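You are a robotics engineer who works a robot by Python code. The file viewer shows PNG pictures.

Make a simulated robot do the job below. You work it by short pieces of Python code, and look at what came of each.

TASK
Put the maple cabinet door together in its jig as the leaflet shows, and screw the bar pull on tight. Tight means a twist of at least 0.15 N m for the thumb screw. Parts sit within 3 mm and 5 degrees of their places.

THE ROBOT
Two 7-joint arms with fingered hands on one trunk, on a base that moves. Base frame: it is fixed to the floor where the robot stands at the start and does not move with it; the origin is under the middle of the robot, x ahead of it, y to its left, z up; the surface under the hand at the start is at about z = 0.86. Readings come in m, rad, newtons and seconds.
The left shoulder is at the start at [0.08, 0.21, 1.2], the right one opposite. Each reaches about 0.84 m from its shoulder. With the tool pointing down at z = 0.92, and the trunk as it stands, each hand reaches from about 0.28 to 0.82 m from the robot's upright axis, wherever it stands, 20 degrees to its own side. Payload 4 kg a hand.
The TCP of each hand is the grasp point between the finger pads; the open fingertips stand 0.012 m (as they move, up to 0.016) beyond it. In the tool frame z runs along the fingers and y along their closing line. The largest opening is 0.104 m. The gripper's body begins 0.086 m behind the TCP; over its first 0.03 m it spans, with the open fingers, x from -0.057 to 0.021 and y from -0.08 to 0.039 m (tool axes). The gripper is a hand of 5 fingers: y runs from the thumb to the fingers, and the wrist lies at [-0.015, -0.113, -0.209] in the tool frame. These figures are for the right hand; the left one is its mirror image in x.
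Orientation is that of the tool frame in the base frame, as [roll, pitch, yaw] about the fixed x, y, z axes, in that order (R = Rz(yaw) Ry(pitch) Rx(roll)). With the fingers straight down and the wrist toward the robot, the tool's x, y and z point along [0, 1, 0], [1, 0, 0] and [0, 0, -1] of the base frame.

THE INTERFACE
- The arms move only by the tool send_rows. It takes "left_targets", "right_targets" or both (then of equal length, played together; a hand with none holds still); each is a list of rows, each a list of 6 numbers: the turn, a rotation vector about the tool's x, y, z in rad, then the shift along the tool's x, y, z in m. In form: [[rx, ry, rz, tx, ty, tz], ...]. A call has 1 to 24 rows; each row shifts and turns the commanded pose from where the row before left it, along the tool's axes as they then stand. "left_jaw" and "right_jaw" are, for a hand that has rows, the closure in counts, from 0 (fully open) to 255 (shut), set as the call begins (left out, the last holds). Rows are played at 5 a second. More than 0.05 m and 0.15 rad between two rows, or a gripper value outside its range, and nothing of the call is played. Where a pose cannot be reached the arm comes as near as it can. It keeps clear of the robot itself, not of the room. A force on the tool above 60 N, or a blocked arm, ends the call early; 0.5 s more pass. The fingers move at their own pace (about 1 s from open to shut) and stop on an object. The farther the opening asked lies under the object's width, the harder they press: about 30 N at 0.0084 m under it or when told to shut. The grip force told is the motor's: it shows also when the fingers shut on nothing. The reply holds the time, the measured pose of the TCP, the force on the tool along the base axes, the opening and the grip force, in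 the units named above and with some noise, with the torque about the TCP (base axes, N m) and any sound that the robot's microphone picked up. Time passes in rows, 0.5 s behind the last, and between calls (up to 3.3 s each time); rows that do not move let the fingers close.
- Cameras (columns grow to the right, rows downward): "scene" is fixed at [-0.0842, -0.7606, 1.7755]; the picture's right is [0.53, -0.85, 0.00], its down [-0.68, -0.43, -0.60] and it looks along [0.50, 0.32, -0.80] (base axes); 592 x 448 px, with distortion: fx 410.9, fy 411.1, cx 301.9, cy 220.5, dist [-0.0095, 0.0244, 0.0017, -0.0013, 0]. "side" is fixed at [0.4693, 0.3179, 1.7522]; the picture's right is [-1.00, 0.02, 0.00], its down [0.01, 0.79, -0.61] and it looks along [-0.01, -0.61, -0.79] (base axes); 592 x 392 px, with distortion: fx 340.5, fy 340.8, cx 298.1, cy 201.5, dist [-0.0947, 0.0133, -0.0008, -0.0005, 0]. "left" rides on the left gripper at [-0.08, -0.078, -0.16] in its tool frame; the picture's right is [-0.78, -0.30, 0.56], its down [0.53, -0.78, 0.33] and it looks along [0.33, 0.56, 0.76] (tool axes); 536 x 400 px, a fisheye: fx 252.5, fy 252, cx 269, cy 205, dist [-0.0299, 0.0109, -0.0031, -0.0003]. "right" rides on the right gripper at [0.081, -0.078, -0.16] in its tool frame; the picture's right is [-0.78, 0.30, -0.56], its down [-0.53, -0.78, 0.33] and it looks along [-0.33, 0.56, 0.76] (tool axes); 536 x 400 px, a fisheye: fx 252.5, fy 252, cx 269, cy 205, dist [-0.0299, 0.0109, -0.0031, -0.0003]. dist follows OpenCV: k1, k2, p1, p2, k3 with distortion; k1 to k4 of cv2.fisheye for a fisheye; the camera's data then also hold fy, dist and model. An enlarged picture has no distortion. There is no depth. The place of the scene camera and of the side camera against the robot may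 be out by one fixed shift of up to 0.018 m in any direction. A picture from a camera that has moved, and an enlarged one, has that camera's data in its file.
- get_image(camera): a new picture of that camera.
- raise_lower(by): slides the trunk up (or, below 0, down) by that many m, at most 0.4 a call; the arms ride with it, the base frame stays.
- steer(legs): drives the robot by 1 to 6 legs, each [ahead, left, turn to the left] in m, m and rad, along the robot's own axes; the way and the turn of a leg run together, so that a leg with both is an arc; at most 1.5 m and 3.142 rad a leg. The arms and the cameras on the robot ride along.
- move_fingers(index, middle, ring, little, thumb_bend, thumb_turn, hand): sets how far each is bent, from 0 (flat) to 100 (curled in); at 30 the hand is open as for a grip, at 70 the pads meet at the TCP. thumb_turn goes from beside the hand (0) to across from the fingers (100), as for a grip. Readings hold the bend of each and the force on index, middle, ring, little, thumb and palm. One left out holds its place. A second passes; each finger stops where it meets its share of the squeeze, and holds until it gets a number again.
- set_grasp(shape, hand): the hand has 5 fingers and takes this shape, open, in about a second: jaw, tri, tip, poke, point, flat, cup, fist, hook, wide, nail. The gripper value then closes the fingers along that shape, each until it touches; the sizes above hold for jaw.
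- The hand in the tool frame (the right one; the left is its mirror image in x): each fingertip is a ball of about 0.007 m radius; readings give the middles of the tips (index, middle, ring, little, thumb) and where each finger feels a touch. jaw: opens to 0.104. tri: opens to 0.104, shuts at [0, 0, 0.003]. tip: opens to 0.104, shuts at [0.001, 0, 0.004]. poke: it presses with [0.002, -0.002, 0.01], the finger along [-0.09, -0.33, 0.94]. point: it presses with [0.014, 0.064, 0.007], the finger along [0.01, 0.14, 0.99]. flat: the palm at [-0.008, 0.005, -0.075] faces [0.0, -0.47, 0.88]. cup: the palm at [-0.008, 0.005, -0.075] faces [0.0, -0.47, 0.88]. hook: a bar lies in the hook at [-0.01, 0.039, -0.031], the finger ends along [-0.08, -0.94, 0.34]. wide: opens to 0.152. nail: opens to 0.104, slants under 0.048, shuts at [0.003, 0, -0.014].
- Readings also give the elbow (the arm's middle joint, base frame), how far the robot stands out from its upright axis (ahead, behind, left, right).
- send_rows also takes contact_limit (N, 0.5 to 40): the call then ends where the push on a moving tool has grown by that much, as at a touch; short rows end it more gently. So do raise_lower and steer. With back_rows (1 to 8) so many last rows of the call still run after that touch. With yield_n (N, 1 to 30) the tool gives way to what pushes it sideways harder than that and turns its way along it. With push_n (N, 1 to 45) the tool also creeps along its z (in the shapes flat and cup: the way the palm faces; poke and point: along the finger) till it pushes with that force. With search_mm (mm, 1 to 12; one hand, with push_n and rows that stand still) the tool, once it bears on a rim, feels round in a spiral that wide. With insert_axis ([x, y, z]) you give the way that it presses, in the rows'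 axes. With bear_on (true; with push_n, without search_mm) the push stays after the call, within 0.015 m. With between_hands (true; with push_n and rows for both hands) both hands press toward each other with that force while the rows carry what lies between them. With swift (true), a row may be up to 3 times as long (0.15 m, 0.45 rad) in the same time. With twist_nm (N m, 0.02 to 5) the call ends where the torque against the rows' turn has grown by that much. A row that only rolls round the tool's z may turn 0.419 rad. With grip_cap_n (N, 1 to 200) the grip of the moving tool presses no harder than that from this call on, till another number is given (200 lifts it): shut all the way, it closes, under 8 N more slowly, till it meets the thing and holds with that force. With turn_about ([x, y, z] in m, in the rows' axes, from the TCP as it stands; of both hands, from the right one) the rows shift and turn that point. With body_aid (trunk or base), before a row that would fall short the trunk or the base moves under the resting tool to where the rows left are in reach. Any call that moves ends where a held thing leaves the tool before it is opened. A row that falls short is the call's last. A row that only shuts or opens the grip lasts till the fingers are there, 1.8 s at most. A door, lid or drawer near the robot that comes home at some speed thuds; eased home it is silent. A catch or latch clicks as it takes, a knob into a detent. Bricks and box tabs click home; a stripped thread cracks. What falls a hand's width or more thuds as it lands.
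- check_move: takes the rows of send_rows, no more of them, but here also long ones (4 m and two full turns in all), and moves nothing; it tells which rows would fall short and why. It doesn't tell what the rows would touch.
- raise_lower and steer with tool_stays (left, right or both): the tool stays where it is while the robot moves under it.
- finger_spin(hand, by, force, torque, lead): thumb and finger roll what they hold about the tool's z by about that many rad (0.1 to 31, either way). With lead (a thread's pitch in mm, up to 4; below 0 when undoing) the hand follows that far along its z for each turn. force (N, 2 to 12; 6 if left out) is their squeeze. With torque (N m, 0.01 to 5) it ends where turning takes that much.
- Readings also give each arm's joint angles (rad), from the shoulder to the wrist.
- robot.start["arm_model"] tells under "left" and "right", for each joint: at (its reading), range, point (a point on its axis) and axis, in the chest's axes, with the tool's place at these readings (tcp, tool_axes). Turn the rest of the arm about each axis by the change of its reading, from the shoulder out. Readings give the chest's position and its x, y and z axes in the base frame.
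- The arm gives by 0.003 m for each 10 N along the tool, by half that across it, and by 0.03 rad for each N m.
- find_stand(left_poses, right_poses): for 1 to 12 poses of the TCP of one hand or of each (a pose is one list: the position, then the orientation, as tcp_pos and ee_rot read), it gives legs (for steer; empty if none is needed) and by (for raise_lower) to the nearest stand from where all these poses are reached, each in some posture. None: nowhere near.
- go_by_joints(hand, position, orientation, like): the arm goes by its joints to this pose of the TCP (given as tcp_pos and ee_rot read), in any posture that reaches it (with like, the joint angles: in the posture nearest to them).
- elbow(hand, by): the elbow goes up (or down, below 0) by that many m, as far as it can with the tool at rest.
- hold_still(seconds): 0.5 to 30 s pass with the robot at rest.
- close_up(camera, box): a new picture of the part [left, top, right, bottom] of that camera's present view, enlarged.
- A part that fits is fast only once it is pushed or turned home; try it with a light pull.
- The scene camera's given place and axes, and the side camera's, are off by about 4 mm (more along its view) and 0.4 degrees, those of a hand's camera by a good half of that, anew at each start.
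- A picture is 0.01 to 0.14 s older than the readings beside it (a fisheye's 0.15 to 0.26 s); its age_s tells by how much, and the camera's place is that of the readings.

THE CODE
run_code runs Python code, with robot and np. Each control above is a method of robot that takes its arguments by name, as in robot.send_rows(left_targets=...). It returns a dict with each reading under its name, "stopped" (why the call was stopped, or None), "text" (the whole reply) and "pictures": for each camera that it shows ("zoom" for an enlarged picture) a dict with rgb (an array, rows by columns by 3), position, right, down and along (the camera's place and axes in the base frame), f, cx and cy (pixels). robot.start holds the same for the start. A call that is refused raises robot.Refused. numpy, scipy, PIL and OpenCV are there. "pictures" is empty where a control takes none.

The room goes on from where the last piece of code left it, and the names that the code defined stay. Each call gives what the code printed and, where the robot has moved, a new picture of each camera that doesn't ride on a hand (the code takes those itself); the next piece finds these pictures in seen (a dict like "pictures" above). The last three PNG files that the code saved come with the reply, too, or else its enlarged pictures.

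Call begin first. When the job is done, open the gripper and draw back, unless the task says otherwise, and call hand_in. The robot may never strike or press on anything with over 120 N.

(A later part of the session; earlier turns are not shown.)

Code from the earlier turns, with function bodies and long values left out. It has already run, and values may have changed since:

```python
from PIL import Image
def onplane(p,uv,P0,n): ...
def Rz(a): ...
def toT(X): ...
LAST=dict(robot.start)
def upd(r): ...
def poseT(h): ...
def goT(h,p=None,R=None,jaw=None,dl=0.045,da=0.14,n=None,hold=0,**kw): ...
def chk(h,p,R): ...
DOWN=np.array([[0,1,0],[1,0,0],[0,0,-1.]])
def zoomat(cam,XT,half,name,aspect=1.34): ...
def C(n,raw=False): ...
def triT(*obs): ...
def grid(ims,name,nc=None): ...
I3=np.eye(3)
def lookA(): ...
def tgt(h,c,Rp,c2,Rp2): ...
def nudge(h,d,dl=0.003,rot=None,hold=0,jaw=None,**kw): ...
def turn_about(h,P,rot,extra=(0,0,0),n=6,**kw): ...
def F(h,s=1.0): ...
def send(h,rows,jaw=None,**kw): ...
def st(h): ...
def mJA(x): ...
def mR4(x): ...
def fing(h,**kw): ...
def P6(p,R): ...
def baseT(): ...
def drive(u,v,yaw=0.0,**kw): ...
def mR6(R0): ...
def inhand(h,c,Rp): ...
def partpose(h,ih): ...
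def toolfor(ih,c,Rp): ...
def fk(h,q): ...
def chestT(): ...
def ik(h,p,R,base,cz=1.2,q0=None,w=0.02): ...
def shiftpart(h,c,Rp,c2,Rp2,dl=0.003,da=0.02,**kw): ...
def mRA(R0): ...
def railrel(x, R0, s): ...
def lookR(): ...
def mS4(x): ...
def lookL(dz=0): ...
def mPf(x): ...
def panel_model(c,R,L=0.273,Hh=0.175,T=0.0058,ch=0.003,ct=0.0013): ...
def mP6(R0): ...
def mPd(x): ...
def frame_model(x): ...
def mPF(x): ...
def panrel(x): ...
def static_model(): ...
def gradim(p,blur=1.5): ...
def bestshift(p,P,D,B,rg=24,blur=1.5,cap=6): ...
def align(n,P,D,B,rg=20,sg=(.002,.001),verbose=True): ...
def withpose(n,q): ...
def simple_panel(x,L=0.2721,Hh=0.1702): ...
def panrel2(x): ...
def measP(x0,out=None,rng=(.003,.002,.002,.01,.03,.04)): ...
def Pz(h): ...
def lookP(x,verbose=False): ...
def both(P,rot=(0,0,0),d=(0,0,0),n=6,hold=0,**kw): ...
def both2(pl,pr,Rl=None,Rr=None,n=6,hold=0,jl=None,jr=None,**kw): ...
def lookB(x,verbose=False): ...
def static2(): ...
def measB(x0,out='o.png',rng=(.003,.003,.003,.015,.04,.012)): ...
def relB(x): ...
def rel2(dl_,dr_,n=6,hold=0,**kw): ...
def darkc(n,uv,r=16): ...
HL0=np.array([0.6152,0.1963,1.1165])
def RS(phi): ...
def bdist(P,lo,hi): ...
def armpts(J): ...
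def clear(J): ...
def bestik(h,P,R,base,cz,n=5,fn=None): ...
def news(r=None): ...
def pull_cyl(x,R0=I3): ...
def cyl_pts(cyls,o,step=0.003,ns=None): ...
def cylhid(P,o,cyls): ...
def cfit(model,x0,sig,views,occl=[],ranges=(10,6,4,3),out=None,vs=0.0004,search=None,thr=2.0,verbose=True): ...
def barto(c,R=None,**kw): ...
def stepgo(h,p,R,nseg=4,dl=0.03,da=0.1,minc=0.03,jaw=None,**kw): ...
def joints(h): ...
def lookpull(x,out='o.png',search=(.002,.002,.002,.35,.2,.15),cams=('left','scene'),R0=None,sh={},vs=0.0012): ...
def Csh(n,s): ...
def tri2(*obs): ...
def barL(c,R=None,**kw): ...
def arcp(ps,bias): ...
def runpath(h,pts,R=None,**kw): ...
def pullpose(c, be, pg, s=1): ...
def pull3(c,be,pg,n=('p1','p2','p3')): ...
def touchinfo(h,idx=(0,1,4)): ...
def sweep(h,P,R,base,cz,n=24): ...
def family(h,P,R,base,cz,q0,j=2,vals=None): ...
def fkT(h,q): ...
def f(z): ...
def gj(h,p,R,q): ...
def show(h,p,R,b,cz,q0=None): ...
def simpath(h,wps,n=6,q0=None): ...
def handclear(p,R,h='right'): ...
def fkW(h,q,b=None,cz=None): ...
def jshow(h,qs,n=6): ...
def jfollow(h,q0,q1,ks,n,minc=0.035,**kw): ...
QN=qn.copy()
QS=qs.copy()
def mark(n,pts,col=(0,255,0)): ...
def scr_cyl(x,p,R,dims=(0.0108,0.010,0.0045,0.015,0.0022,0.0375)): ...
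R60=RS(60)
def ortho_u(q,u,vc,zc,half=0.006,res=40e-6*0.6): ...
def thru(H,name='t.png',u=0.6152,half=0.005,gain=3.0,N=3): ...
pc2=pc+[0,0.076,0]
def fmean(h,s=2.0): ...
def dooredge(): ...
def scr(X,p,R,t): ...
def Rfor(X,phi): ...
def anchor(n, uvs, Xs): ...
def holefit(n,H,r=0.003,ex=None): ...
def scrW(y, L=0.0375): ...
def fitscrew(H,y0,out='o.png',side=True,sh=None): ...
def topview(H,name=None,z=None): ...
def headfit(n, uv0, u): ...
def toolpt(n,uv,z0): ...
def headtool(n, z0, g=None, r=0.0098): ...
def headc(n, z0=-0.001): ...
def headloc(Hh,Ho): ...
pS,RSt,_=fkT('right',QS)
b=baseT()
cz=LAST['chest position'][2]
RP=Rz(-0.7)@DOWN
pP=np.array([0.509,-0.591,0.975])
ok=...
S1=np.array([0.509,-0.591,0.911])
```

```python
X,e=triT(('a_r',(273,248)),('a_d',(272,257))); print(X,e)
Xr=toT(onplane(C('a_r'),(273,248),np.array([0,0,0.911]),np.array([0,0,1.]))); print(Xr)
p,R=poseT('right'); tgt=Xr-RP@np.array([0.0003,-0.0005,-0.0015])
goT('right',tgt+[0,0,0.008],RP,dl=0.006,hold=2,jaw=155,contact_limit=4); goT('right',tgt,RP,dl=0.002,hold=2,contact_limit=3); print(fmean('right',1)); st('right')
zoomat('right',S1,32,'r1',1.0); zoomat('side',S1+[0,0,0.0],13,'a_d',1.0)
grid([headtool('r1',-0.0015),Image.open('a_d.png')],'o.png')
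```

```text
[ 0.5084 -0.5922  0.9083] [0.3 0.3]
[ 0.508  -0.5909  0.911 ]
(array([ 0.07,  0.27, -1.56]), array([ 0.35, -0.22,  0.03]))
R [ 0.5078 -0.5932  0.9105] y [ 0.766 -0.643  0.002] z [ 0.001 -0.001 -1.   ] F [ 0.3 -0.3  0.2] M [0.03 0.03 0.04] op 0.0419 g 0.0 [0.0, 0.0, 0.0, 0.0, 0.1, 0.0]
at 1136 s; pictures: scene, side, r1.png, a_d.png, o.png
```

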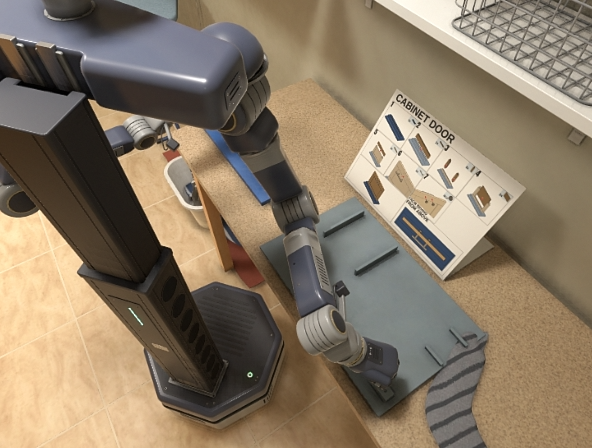

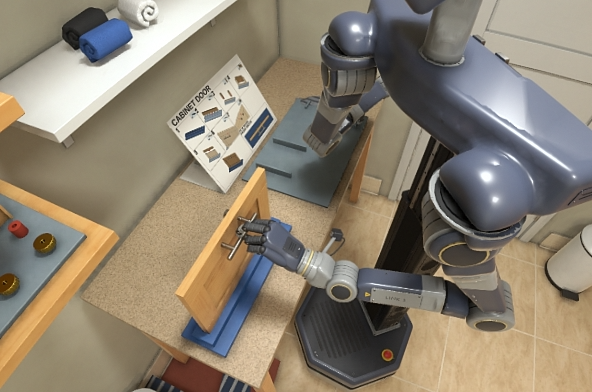

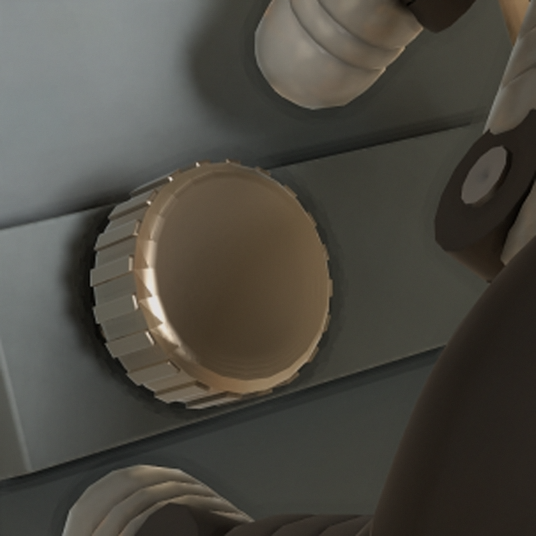

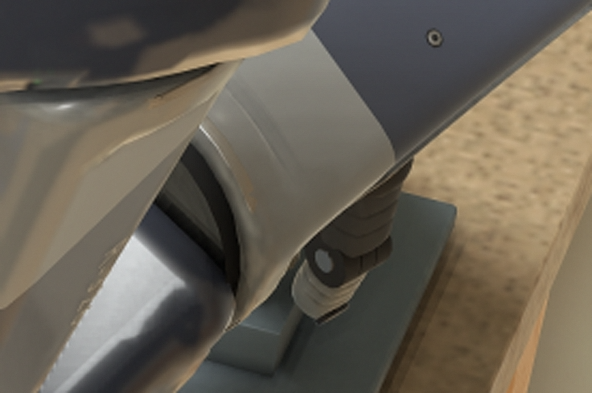

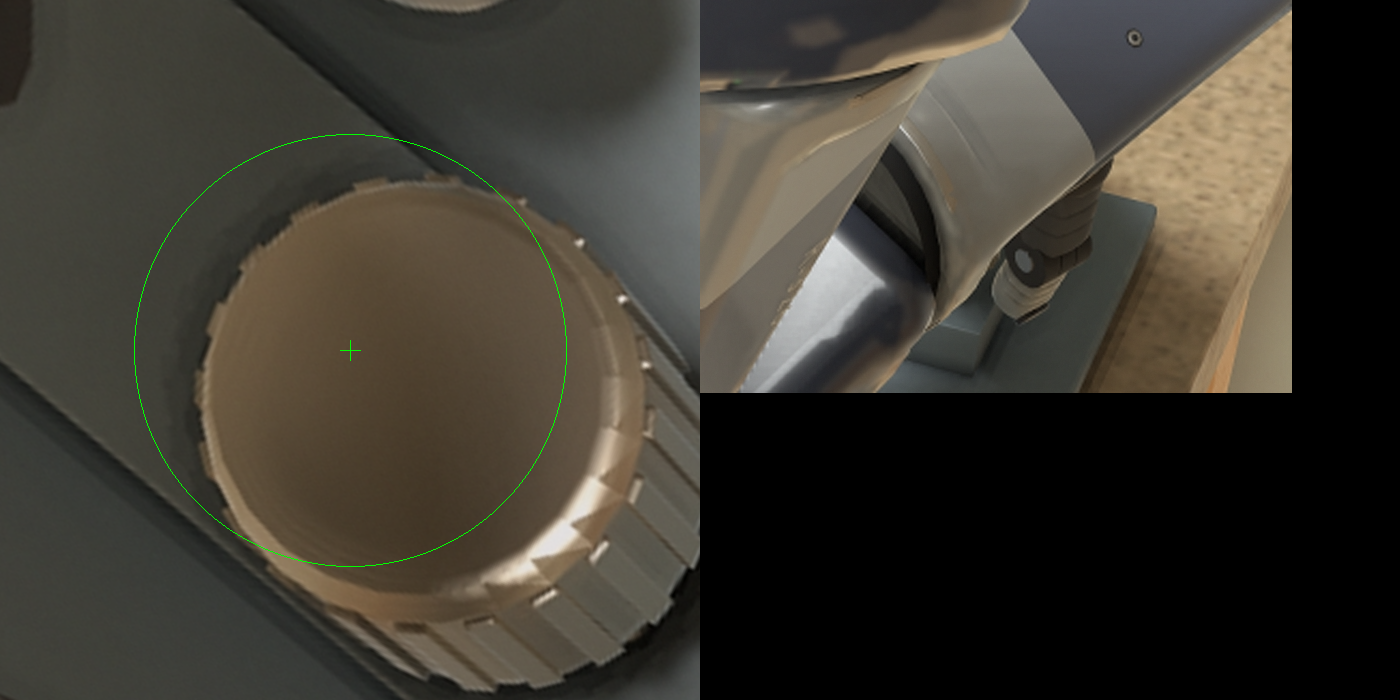

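```python
r=send('right',[[0,0,0,0.0014,-0.0007,0.0004]]*2+[[0.]*6]*3,jaw=172); upd(robot.hold_still(seconds=1)); st('right')
zoomat('right',S1,32,'r1',1.0); headtool('r1',-0.0018).save('o.png')
```

```text
R [ 0.5084 -0.5904  0.9107] y [ 0.766 -0.643  0.002] z [ 0.001 -0.001 -1.   ] F [-0.3  0.1 -0.2] M [ 0.01 -0.02  0.01] op 0.0305 g 0.0 [0.0, 0.0, 0.0, 0.0, 0.0, 0.0]
at 1138 s; pictures: scene, side, r1.png, o.png
```

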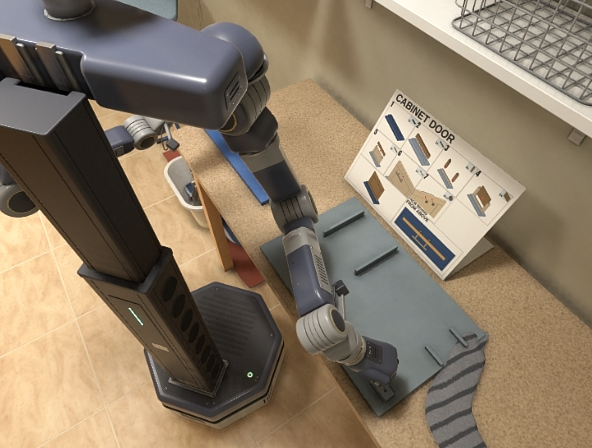

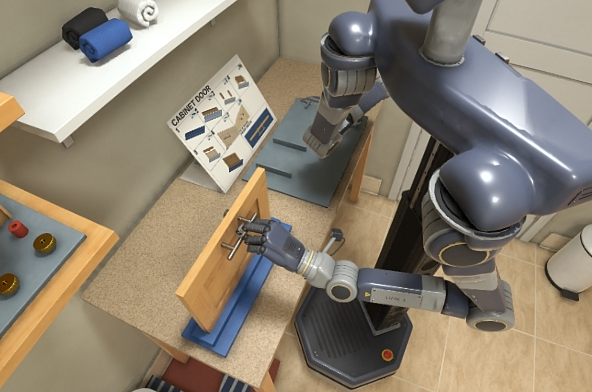

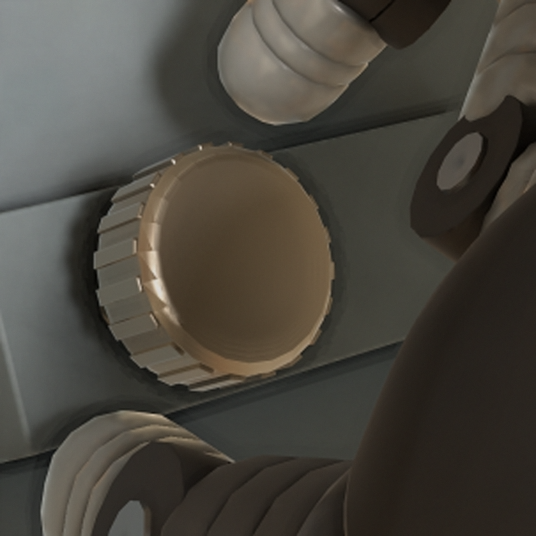

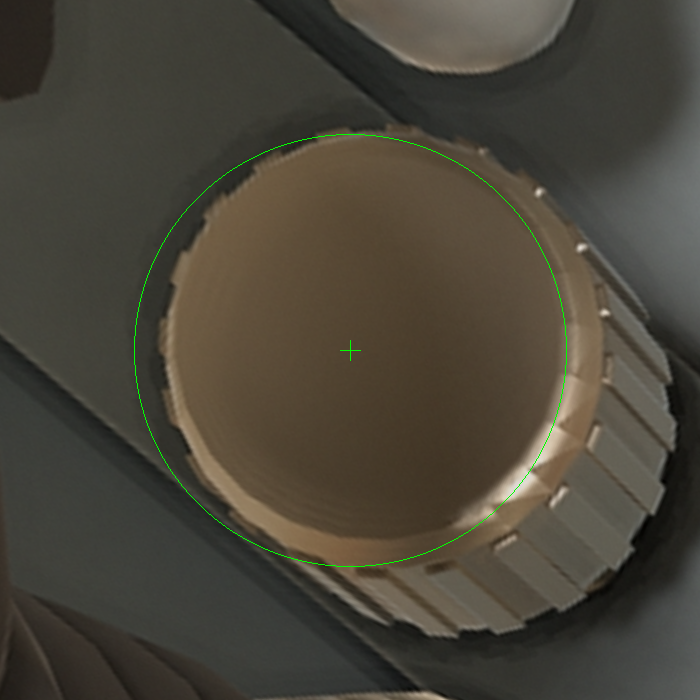

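```python
r=send('right',[[0,0,0,0.001,0.0003,0.0003]]+[[0.]*6]*3)
r=send('right',[[0.]*6]*8,jaw=255,grip_cap_n=8); st('right'); touchinfo('right',(0,4))
fing('right',little=100); touchinfo('right',(0,4)); print(fmean('right',1))
zoomat('right',S1,32,'r1',1.0); headtool('r1',-0.002).save('o.png')
```

```text
R [ 0.5092 -0.5891  0.9094] y [ 0.766 -0.643  0.002] z [ 0.001 -0.001 -1.   ] F [ 0.5 -0.6  0.3] M [ 0.04  0.01 -0.03] op 0.0161 g 8.1 [8.1, 0.1, 0.0, 0.1, 8.1, 0.0] 
0: tip [ 0.1 14.3  4.5] d [ 0.8 -3.5 -0.8] ang -13 | 4: tip [  0.3 -17.8   2.8] d [-0.4  6.3  0.8] ang 7 [8.1, 0.1, 0.0, 0.1, 8.1, 0.0]
[64.0, 100.0, 100.0, 100.0, 63.0, 100.0] [[0.0001, 0.0143, 0.0045], [-0.0077, -0.0018, -0.0584], [-0.0244, -0.0038, -0.0651], [-0.0364, -0.0067, -0.0694], [0.0015, -0.0182, 0.0028]] [7.7, 0.0, 0.0, 0.0, 7.6, 0.1] 0.0167 8.1
0: tip [ 0.1 14.3  4.5] d [ 1.  -3.8 -0.3] ang -5 | 4: tip [  1.5 -18.2   2.8] d [-1.8  6.3  0.1] ang 1 [7.7, 0.0, 0.0, 0.0, 7.6, 0.1]
(array([ 0.  ,  0.41, -1.45]), array([-0.27,  0.02, -0.04]))
at 1143 s; pictures: scene, side, r1.png, o.png
```

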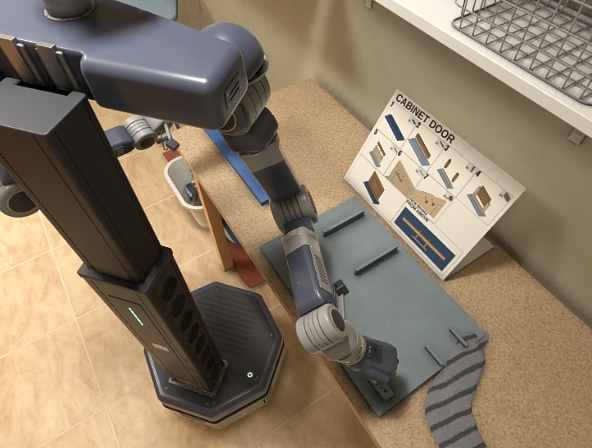

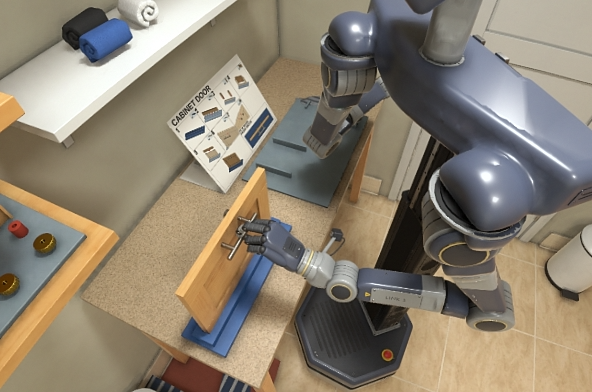

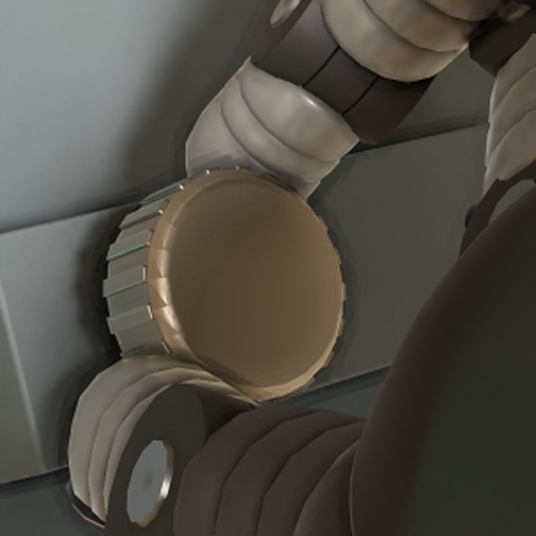

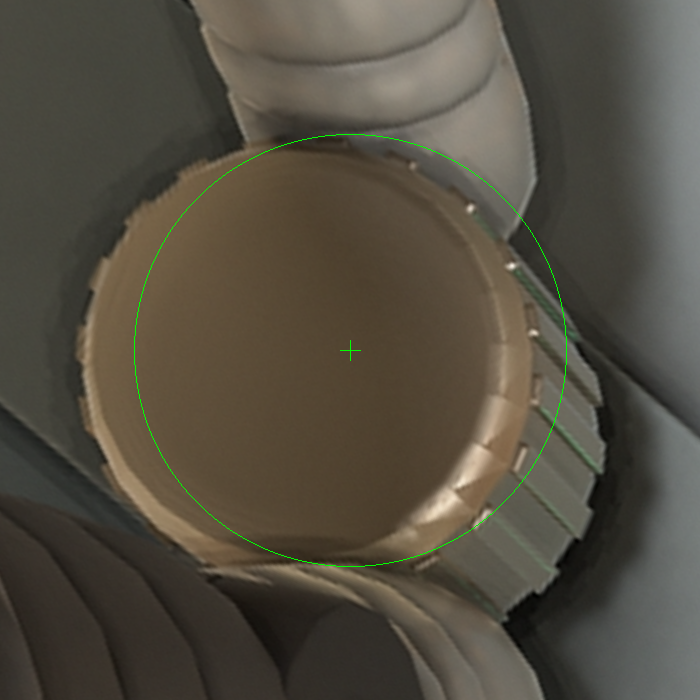

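```python
r=send('right',[[0,0,0,0,0,-0.003]]*4+[[0.]*6]*2); st('right'); touchinfo('right',(0,4))
zoomat('right',poseT('right')[0]-[0,0,0.01],36,'r0',1.0)
r=send('right',[[0,0,0,0,0,-0.006]]*8+[[0.]*6]*3); st('right'); touchinfo('right',(0,4)); print(fmean('right',1))
zoomat('right',poseT('right')[0]-[0,0,0.01],36,'r1',1.0); grid([Image.open('r0.png'),Image.open('r1.png')],'o.png')
```

```text
R [ 0.5104 -0.5897  0.9206] y [ 0.766 -0.643  0.002] z [ 0.001 -0.001 -1.   ] F [-0.5 -0.3 -0.9] M [-0.02  0.01  0.04] op 0.0167 g 8.0 [7.7, 0.0, 0.0, 0.1, 7.8, 0.0] 
0: tip [ 0.1 14.3  4.5] d [ 1.5 -3.1 -0.6] ang -11 | 4: tip [  1.5 -18.2   2.8] d [-1.4  6.4 -0.4] ang -4 [7.7, 0.0, 0.0, 0.1, 7.8, 0.0]
R [ 0.5104 -0.5891  0.9695] y [ 0.766 -0.643  0.002] z [ 0.001 -0.001 -1.   ] F [ 0.3  0.3 -0.5] M [-0.02  0.02  0.01] op 0.0167 g 7.1 [7.6, 0.0, 0.1, 0.0, 7.8, 0.0] 
0: tip [ 0.1 14.3  4.5] d [ 0.4 -4.2 -1.2] ang -16 | 4: tip [  1.5 -18.2   2.8] d [-2.5  6.6  1.2] ang 10 [7.6, 0.0, 0.1, 0.0, 7.8, 0.0]
(array([ 0.05,  0.44, -1.23]), array([ 0.11, -0.22,  0.05]))
at 1148 s; pictures: scene, side, r0.png, r1.png, o.png
```

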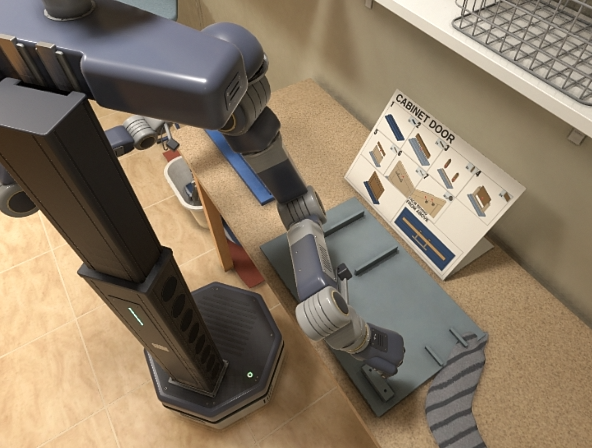

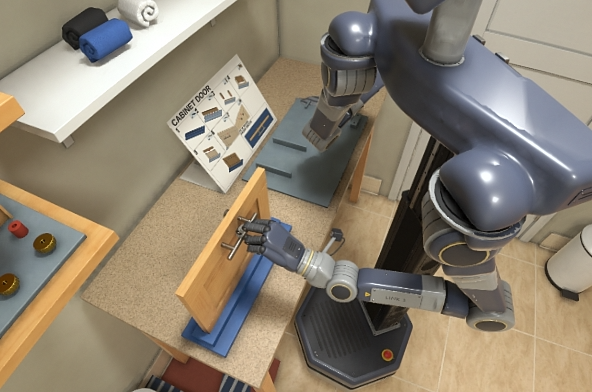

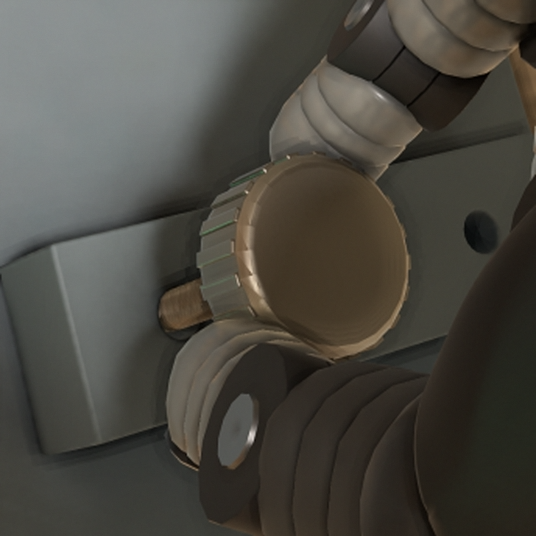

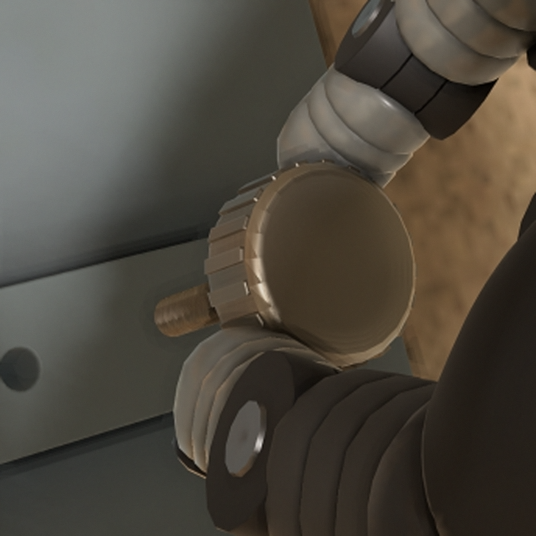

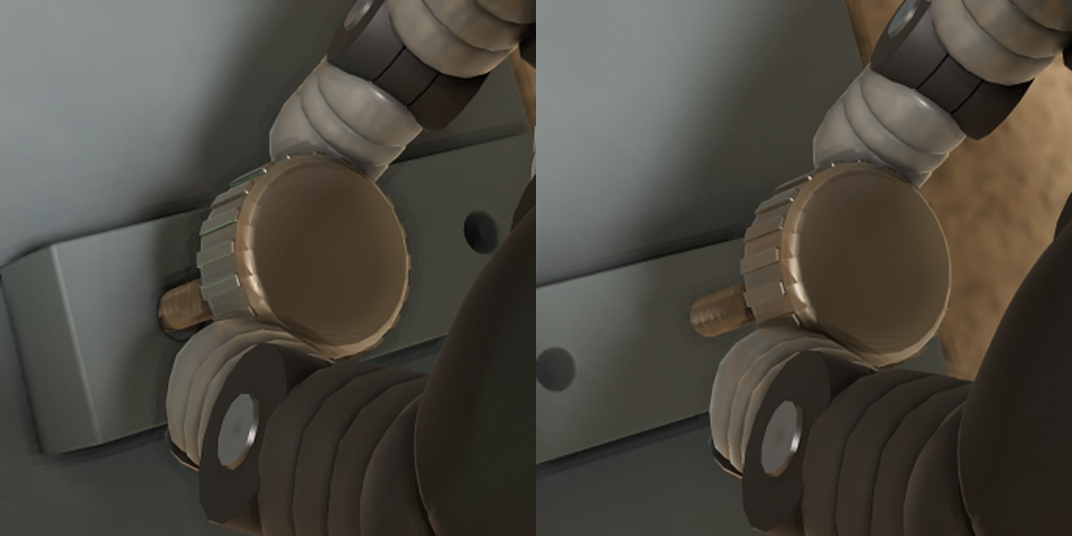

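```python
ok=stepgo('right',(0.66,-0.42,1.02),Rz(-0.2)@DOWN,nseg=4,dl=0.015,da=0.06,minc=0.05)
p1,R1,_=fkT('right',QN+(QS-QN)/12)
if ok: ok=stepgo('right',p1,R1,nseg=4,dl=0.015,da=0.06,minc=0.05)
if ok: ok=jfollow('right',QN,QS,range(2,7),12)
upd(robot.hold_still(seconds=1)); st('right')
p,R=poseT('right'); c=p+R@[0,0,0.015]
zoomat('scene',c,14,'a_s',1.0); zoomat('side',c,13,'a_d',1.0); zoomat('right',c,36,'a_r',1.0)
views=[Csh(n,[0,0,0]) for n in('a_s','a_d','a_r')]
x=cfit(lambda y:scr_cyl(y[:5],p,R),[-0.0015,-0.001,-0.003,0.05,0],[.002]*3+[.1,.1],views,out='o.png',vs=0.001,ranges=(14,10,6,4),search=(.003,.003,.003,.12,.08))
```

```text
r tcp [ 0.546 -0.547  0.983] elbow [ 0.525 -0.236  1.071] wrist [ 0.44  -0.496  1.193] clear 0.126 table
r tcp [ 0.586 -0.505  0.995] elbow [ 0.507 -0.204  1.063] wrist [ 0.472 -0.467  1.204] clear 0.118 table
r tcp [ 0.623 -0.461  1.006] elbow [ 0.484 -0.182  1.058] wrist [ 0.506 -0.438  1.215] clear 0.113 table
r tcp [ 0.661 -0.422  1.023] elbow [ 0.474 -0.176  1.057] wrist [ 0.542 -0.411  1.232] clear 0.112 table
r tcp [ 0.679 -0.39   1.031] elbow [ 0.482 -0.179  1.058] wrist [ 0.557 -0.408  1.238] clear 0.113 table
r tcp [ 0.695 -0.363  1.039] elbow [ 0.491 -0.182  1.058] wrist [ 0.574 -0.404  1.244] clear 0.113 table
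r tcp [ 0.715 -0.331  1.049] elbow [ 0.504 -0.187  1.061] wrist [ 0.601 -0.399  1.25 ] clear 0.116 table
r tcp [ 0.736 -0.303  1.06 ] elbow [ 0.498 -0.208  1.061] wrist [ 0.631 -0.394  1.257] clear 0.116 table
2 [ 1.27  0.29  0.18  1.92  0.87 -2.   -0.85] p [ 0.764 -0.249  1.074] err 0.002 elb [ 0.51 -0.21  1.06] wr [ 0.67 -0.37  1.26] 0.115 shelf | 0.081 leaf3 [7.7, 0.0, 0.0, 0.0, 7.6, 0.0]
3 [ 1.15  0.36  0.13  1.83  0.96 -2.02 -0.74] p [ 0.784 -0.193  1.088] err 0.002 elb [ 0.53 -0.22  1.07] wr [ 0.72 -0.35  1.26] 0.087 shelf | 0.064 leaf4 [7.5, 0.0, 0.0, 0.0, 7.7, 0.0]
4 [ 1.17  0.41 -0.06  1.76  1.1  -1.99 -0.6 ] p [ 0.785 -0.14   1.102] err 0.002 elb [ 0.54 -0.23  1.07] wr [ 0.76 -0.32  1.26] 0.075 shelf | 0.062 leaf4 [7.4, 0.1, 0.0, 0.0, 7.6, 0.1]
5 [ 1.28  0.51 -0.4   1.66  1.3  -1.91 -0.45] p [ 0.78  -0.093  1.112] err 0.003 elb [ 0.56 -0.26  1.09] wr [ 0.8  -0.28  1.26] 0.075 shelf | 0.062 leaf4 [7.6, 0.0, 0.0, 0.1, 7.7, 0.0]
6 [ 1.26  0.59 -0.58  1.6   1.46 -1.85 -0.31] p [ 0.765 -0.049  1.127] err 0.002 elb [ 0.58 -0.27  1.1 ] wr [ 0.83 -0.23  1.26] 0.073 shelf | 0.070 shelf [7.5, 0.0, 0.0, 0.0, 7.5, 0.0]
R [ 0.7654 -0.0495  1.1273] y [0.462 0.874 0.152] z [-0.512  0.402 -0.759] F [-0.2  0.1 -0.6] M [ 0.    0.   -0.03] op 0.0165 g 7.1 [7.5, 0.1, 0.1, 0.0, 7.5, 0.0] 
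n 84 med 0.53 x [-0.0018  0.0005 -0.0015 -0.0216  0.0032]
at 1166 s; pictures: scene, side, a_d.png, a_r.png, o.png
```

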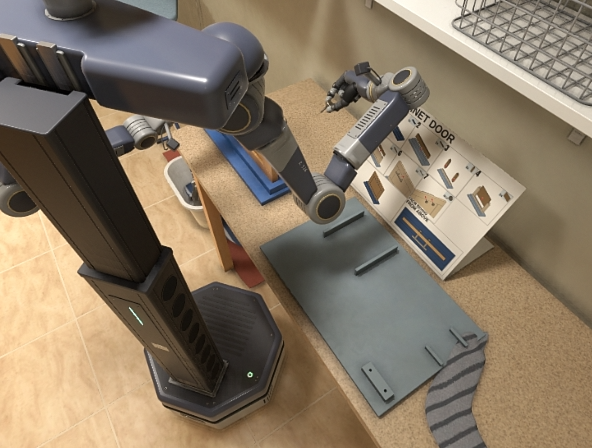

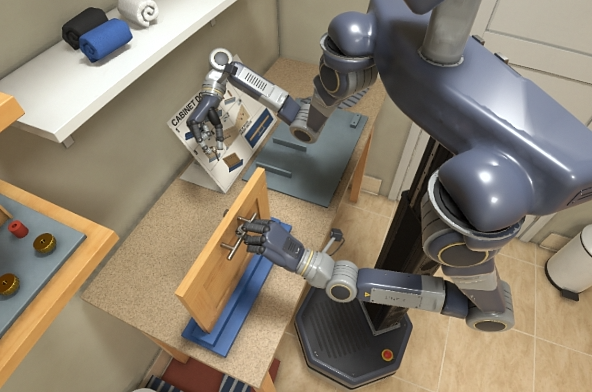

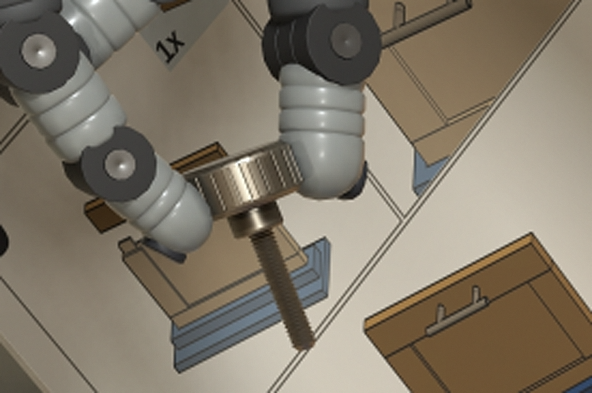

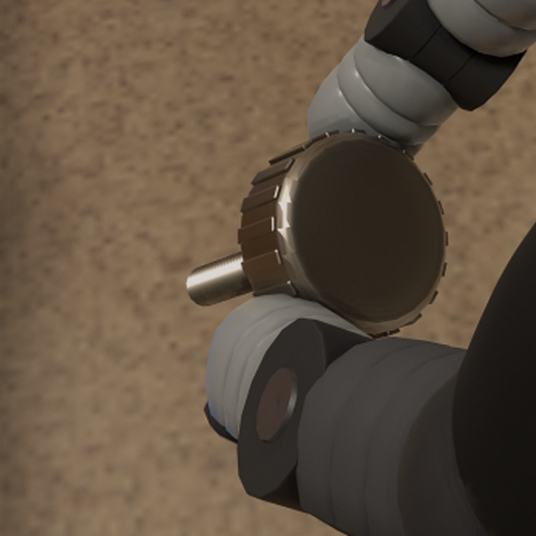

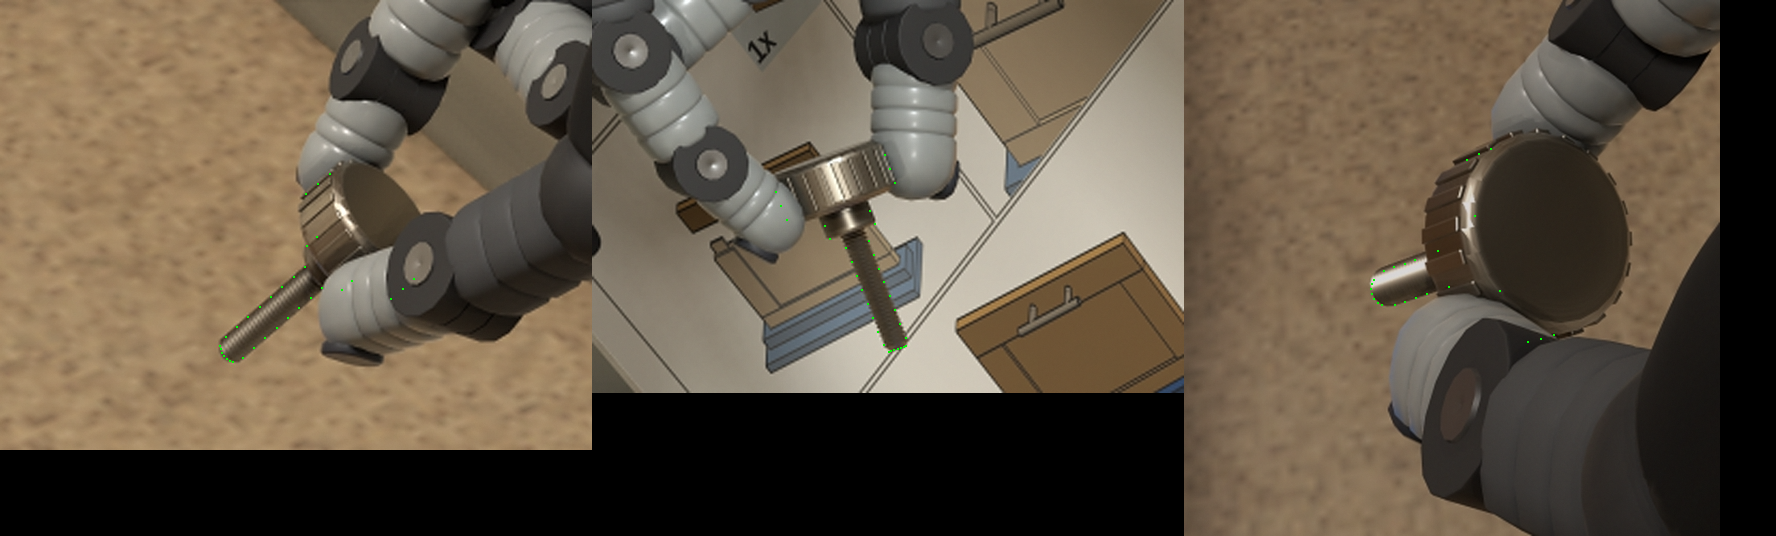

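```python
XS=x[:5].copy()
ok=jfollow('right',QN,QS,range(7,13),12)
if ok: ok=stepgo('right',pc2+[0.003,0,0],R60,nseg=6,dl=0.012,da=0.05,minc=0.03)
upd(robot.hold_still(seconds=1.0)); print(fmean('left'),dooredge())
I2,c2=thru(np.array(HL0),gain=2.2)
```

```text
7 [ 1.18  0.65 -0.67  1.52  1.57 -1.84 -0.2 ] p [ 0.745 -0.012  1.135] err 0.002 elb [ 0.6  -0.27  1.11] wr [ 0.85 -0.19  1.26] 0.079 shelf | 0.060 shelf [7.4, 0.0, 0.0, 0.1, 7.5, 0.1]
8 [ 1.11  0.72 -0.76  1.44  1.67 -1.82 -0.06] p [0.728 0.016 1.144] err 0.001 elb [ 0.62 -0.27  1.12] wr [ 0.86 -0.15  1.25] 0.084 shelf | 0.054 shelf [7.5, 0.0, 0.0, 0.0, 7.3, 0.0]
9 [ 1.01  0.76 -0.79  1.35  1.76 -1.85  0.06] p [0.709 0.038 1.153] err 0.002 elb [ 0.63 -0.25  1.13] wr [ 0.87 -0.11  1.24] 0.084 leaf5 | 0.053 shelf [7.5, 0.0, 0.0, 0.1, 7.5, 0.0]
10 [ 0.94  0.82 -0.88  1.28  1.86 -1.83  0.2 ] p [0.694 0.062 1.16 ] err 0.002 elb [ 0.65 -0.25  1.15] wr [ 0.88 -0.07  1.24] 0.080 leaf5 | 0.043 door [7.6, 0.0, 0.1, 0.1, 7.5, 0.1]
11 [ 0.85  0.85 -0.89  1.19  1.91 -1.86  0.34] p [0.686 0.079 1.166] err 0.001 elb [ 0.66 -0.23  1.15] wr [ 0.88 -0.04  1.23] 0.075 leaf5 | 0.038 door [7.6, 0.0, 0.1, 0.0, 7.5, 0.0]
12 [ 0.78  0.89 -0.93  1.12  1.97 -1.85  0.49] p [0.68  0.1   1.171] err 0.000 elb [ 0.68 -0.21  1.16] wr [ 0.88 -0.01  1.22] 0.079 leaf5 | 0.038 door [7.7, 0.0, 0.1, 0.1, 7.5, 0.0]
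r tcp [0.681 0.11  1.143] elbow [ 0.677 -0.206  1.161] wrist [0.884 0.009 1.2  ] clear 0.076 leaf5
r tcp [0.677 0.122 1.118] elbow [ 0.678 -0.196  1.161] wrist [0.882 0.024 1.182] clear 0.078 leaf5
r tcp [0.681 0.131 1.089] elbow [ 0.683 -0.181  1.165] wrist [0.885 0.042 1.162] clear 0.081 leaf5
r tcp [0.677 0.146 1.062] elbow [ 0.687 -0.166  1.17 ] wrist [0.881 0.061 1.143] clear 0.083 door
r tcp [0.678 0.155 1.036] elbow [ 0.689 -0.147  1.175] wrist [0.883 0.076 1.123] clear 0.073 door
r tcp [0.678 0.165 1.009] elbow [ 0.688 -0.119  1.182] wrist [0.883 0.095 1.102] clear 0.057 door
(array([ 0.06, -0.39, -0.92]), array([ 0.27,  0.03, -0.34])) 0.5974
hole v,z,r [0.1941 1.1173 0.0031] [0. 0. 0.] cam [0.8427 0.1946 1.1159]
at 1182 s; pictures: scene, side, e_d.png, h_r.png, t.png
```

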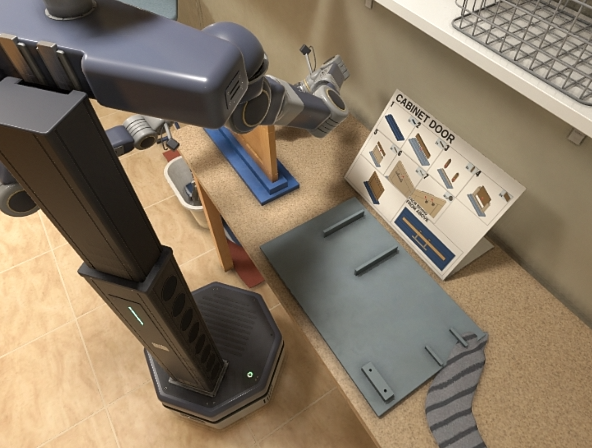

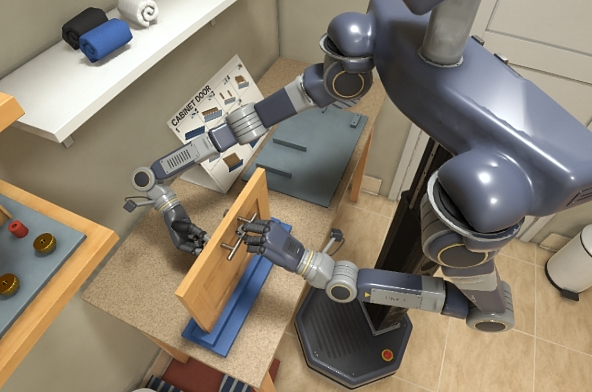

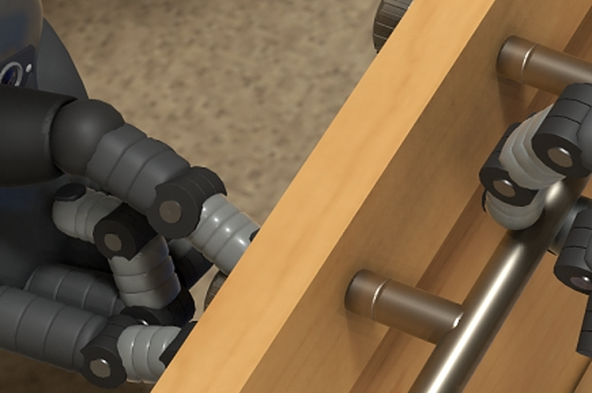

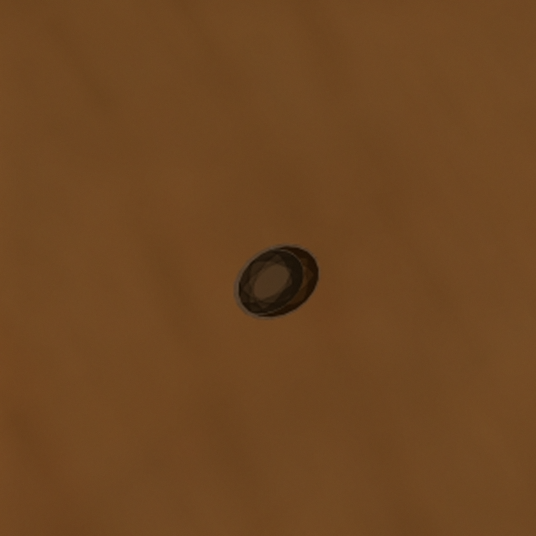

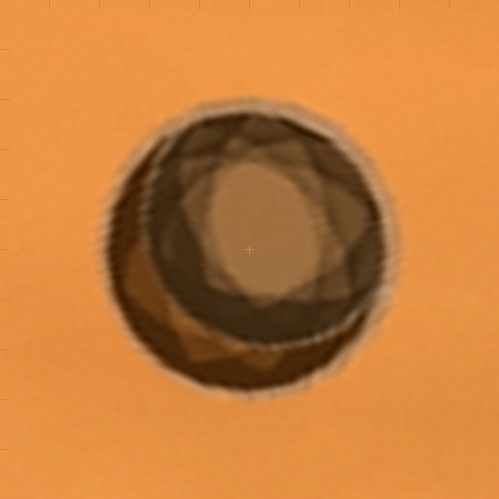

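```python
nudge('left',(0.0,-0.0003,-0.0004),rot=(-0.003,0,0),dl=0.001,hold=3)
nudge('right',(0.0,0.0,0.002),dl=0.001,hold=3); print(fmean('left'),dooredge())
I2,c2=thru(np.array(HL0),gain=2.2)
```

```text
(array([ 0.12, -0.49, -1.29]), array([ 0.16,  0.01, -0.25])) 0.59735
hole v,z,r [0.1954 1.1167 0.0031] [0. 0. 0.] cam [0.8424 0.1958 1.1166]
at 1186 s; pictures: scene, side, e_d.png, h_r.png, t.png
```

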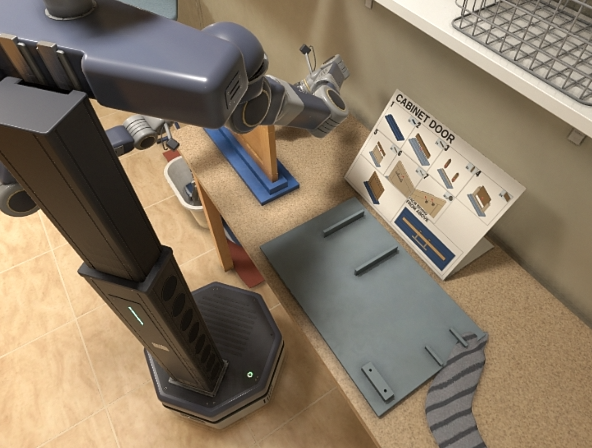

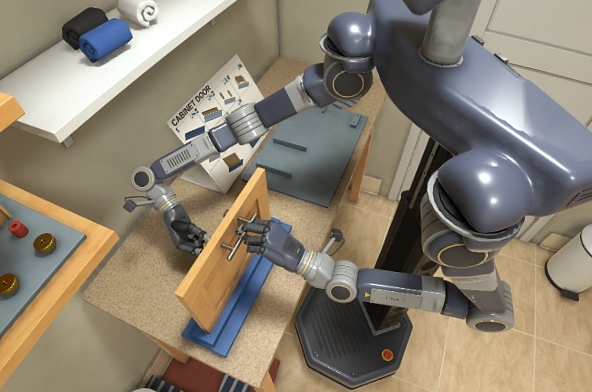

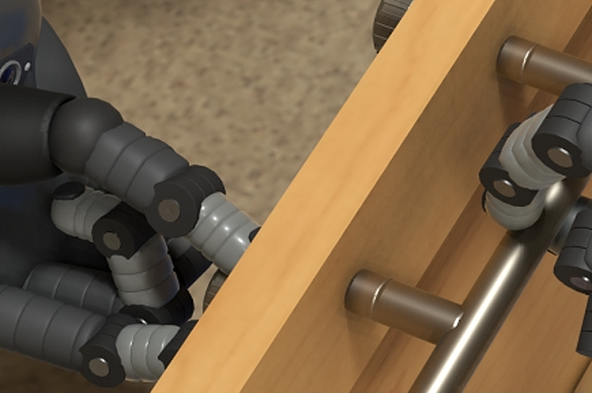

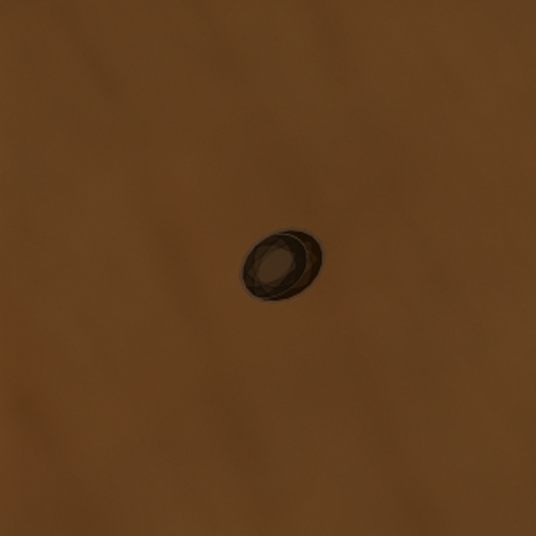

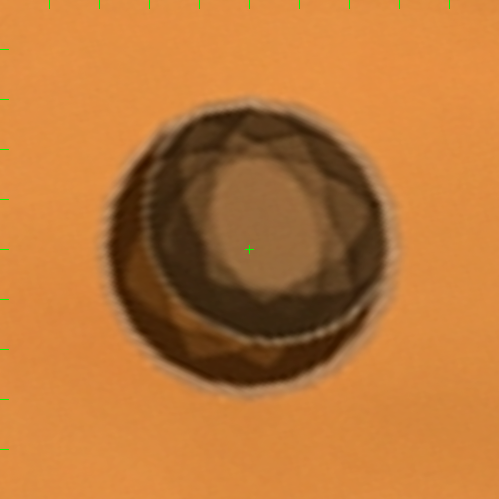

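```python
def settle(h,a=0.02):
    return send(h,[[a,0,0,0,0,0],[0.]*6,[-a,0,0,0,0,0]]+[[0.]*6]*3)
settle('left'); print(fmean('left'),dooredge()); touchinfo('left')
I2,c2=thru(np.array(HL0),gain=2.2)
```

```text
(array([ 0.16,  0.44, -0.88]), array([ 0.01,  0.06, -0.41])) 0.59645
0: tip [-9.   8.5  4.1] d [ 0.1 -4.9 -1.3] ang -15 | 1: tip [9.1 7.9 2.9] d [ 0.1 -5.4  0.3] ang 3 | 4: tip [  0.8 -14.4   2.3] d [-0.8  6.   0.2] ang 2 [4.4, 4.1, 0.0, 0.1, 9.1, 0.0]
hole v,z,r [0.1954 1.1167 0.0031] [0. 0. 0.] cam [0.8423 0.196  1.1165]
at 1190 s; pictures: scene, side, e_d.png, h_r.png, t.png
```

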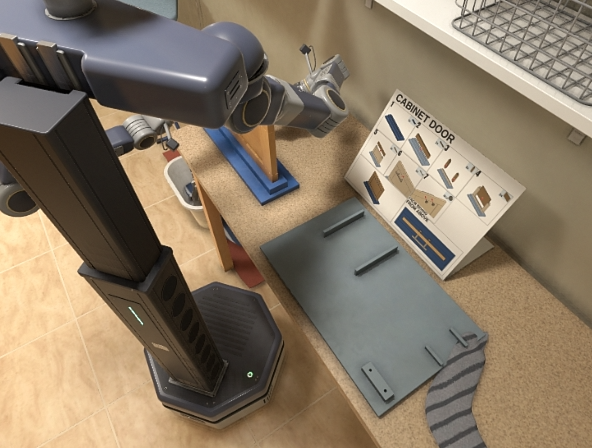

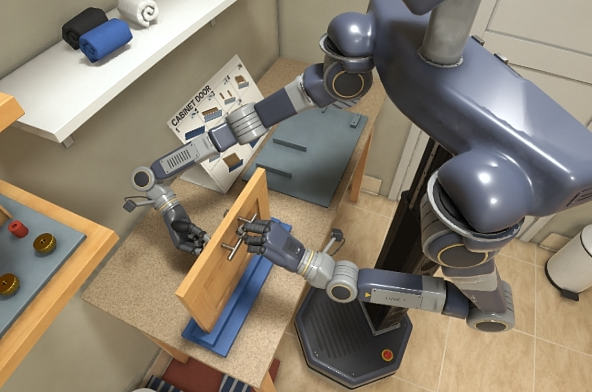

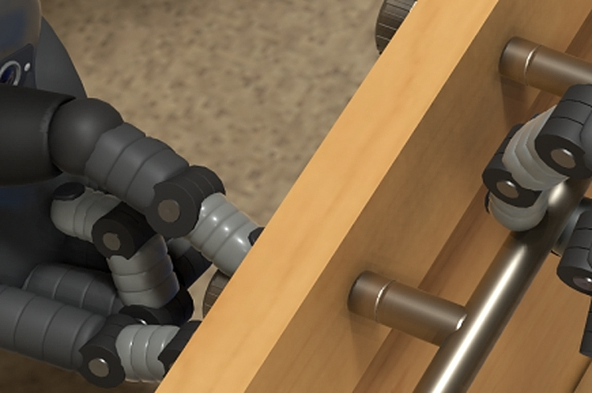

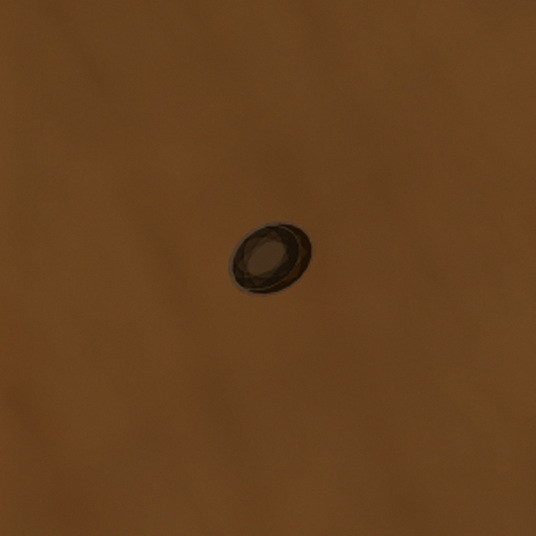

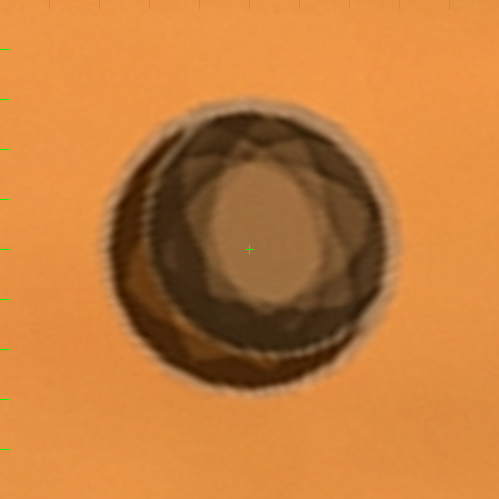

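```python
HL=np.array([0.6152,0.1963,1.1168])
RI=Rfor(XS,35); tipT=scr(XS,np.zeros(3),I3,0.0375); pI=HL+[0.016,0,-0.002]-RI@tipT; print(tipT,pI)
stepgo('right',pI+[0.006,0,0],RI,nseg=5,dl=0.012,da=0.05,minc=0.03)
goT('right',pI,RI,dl=0.004,hold=4); st('right'); print(fmean('right',1),dooredge())
y,sh=fitscrew(HL,[0.632,0.1963,1.1172,0,0])
```

```text
[-0.0026  0.0006  0.036 ] [0.6672 0.197  1.1166]
r tcp [0.677 0.171 1.034] elbow [ 0.688 -0.129  1.179] wrist [0.883 0.093 1.12 ] clear 0.062 door
r tcp [0.677 0.178 1.05 ] elbow [ 0.687 -0.132  1.176] wrist [0.882 0.092 1.129] clear 0.063 door
r tcp [0.674 0.185 1.074] elbow [ 0.687 -0.136  1.178] wrist [0.881 0.092 1.145] clear 0.066 door
r tcp [0.676 0.192 1.095] elbow [ 0.686 -0.138  1.176] wrist [0.879 0.092 1.156] clear 0.065 door
r tcp [0.672 0.197 1.116] elbow [ 0.685 -0.137  1.175] wrist [0.878 0.093 1.169] clear 0.065 door
R [0.6673 0.1976 1.1177] y [-0.004  0.821 -0.572] z [-1.     0.008  0.018] F [-0.3  0.1 -0.7] M [0.01 0.02 0.03] op 0.0165 g 7.4 [7.6, 0.1, 0.1, 0.1, 7.5, 0.1] 
(array([ 0.34,  0.09, -0.99]), array([-0.05, -0.3 , -0.34])) 0.5965
hole score 70 shift [ 0.      0.0004 -0.0004]
n 46 med 0.79 x [ 0.6336  0.1954  1.1171 -0.0464 -0.0285]
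tip-hole mm [18.39 -0.87  0.29] tilt [-0.046 -0.028]
at 1196 s; pictures: scene, side, a_r.png, a_d.png, o.png
```

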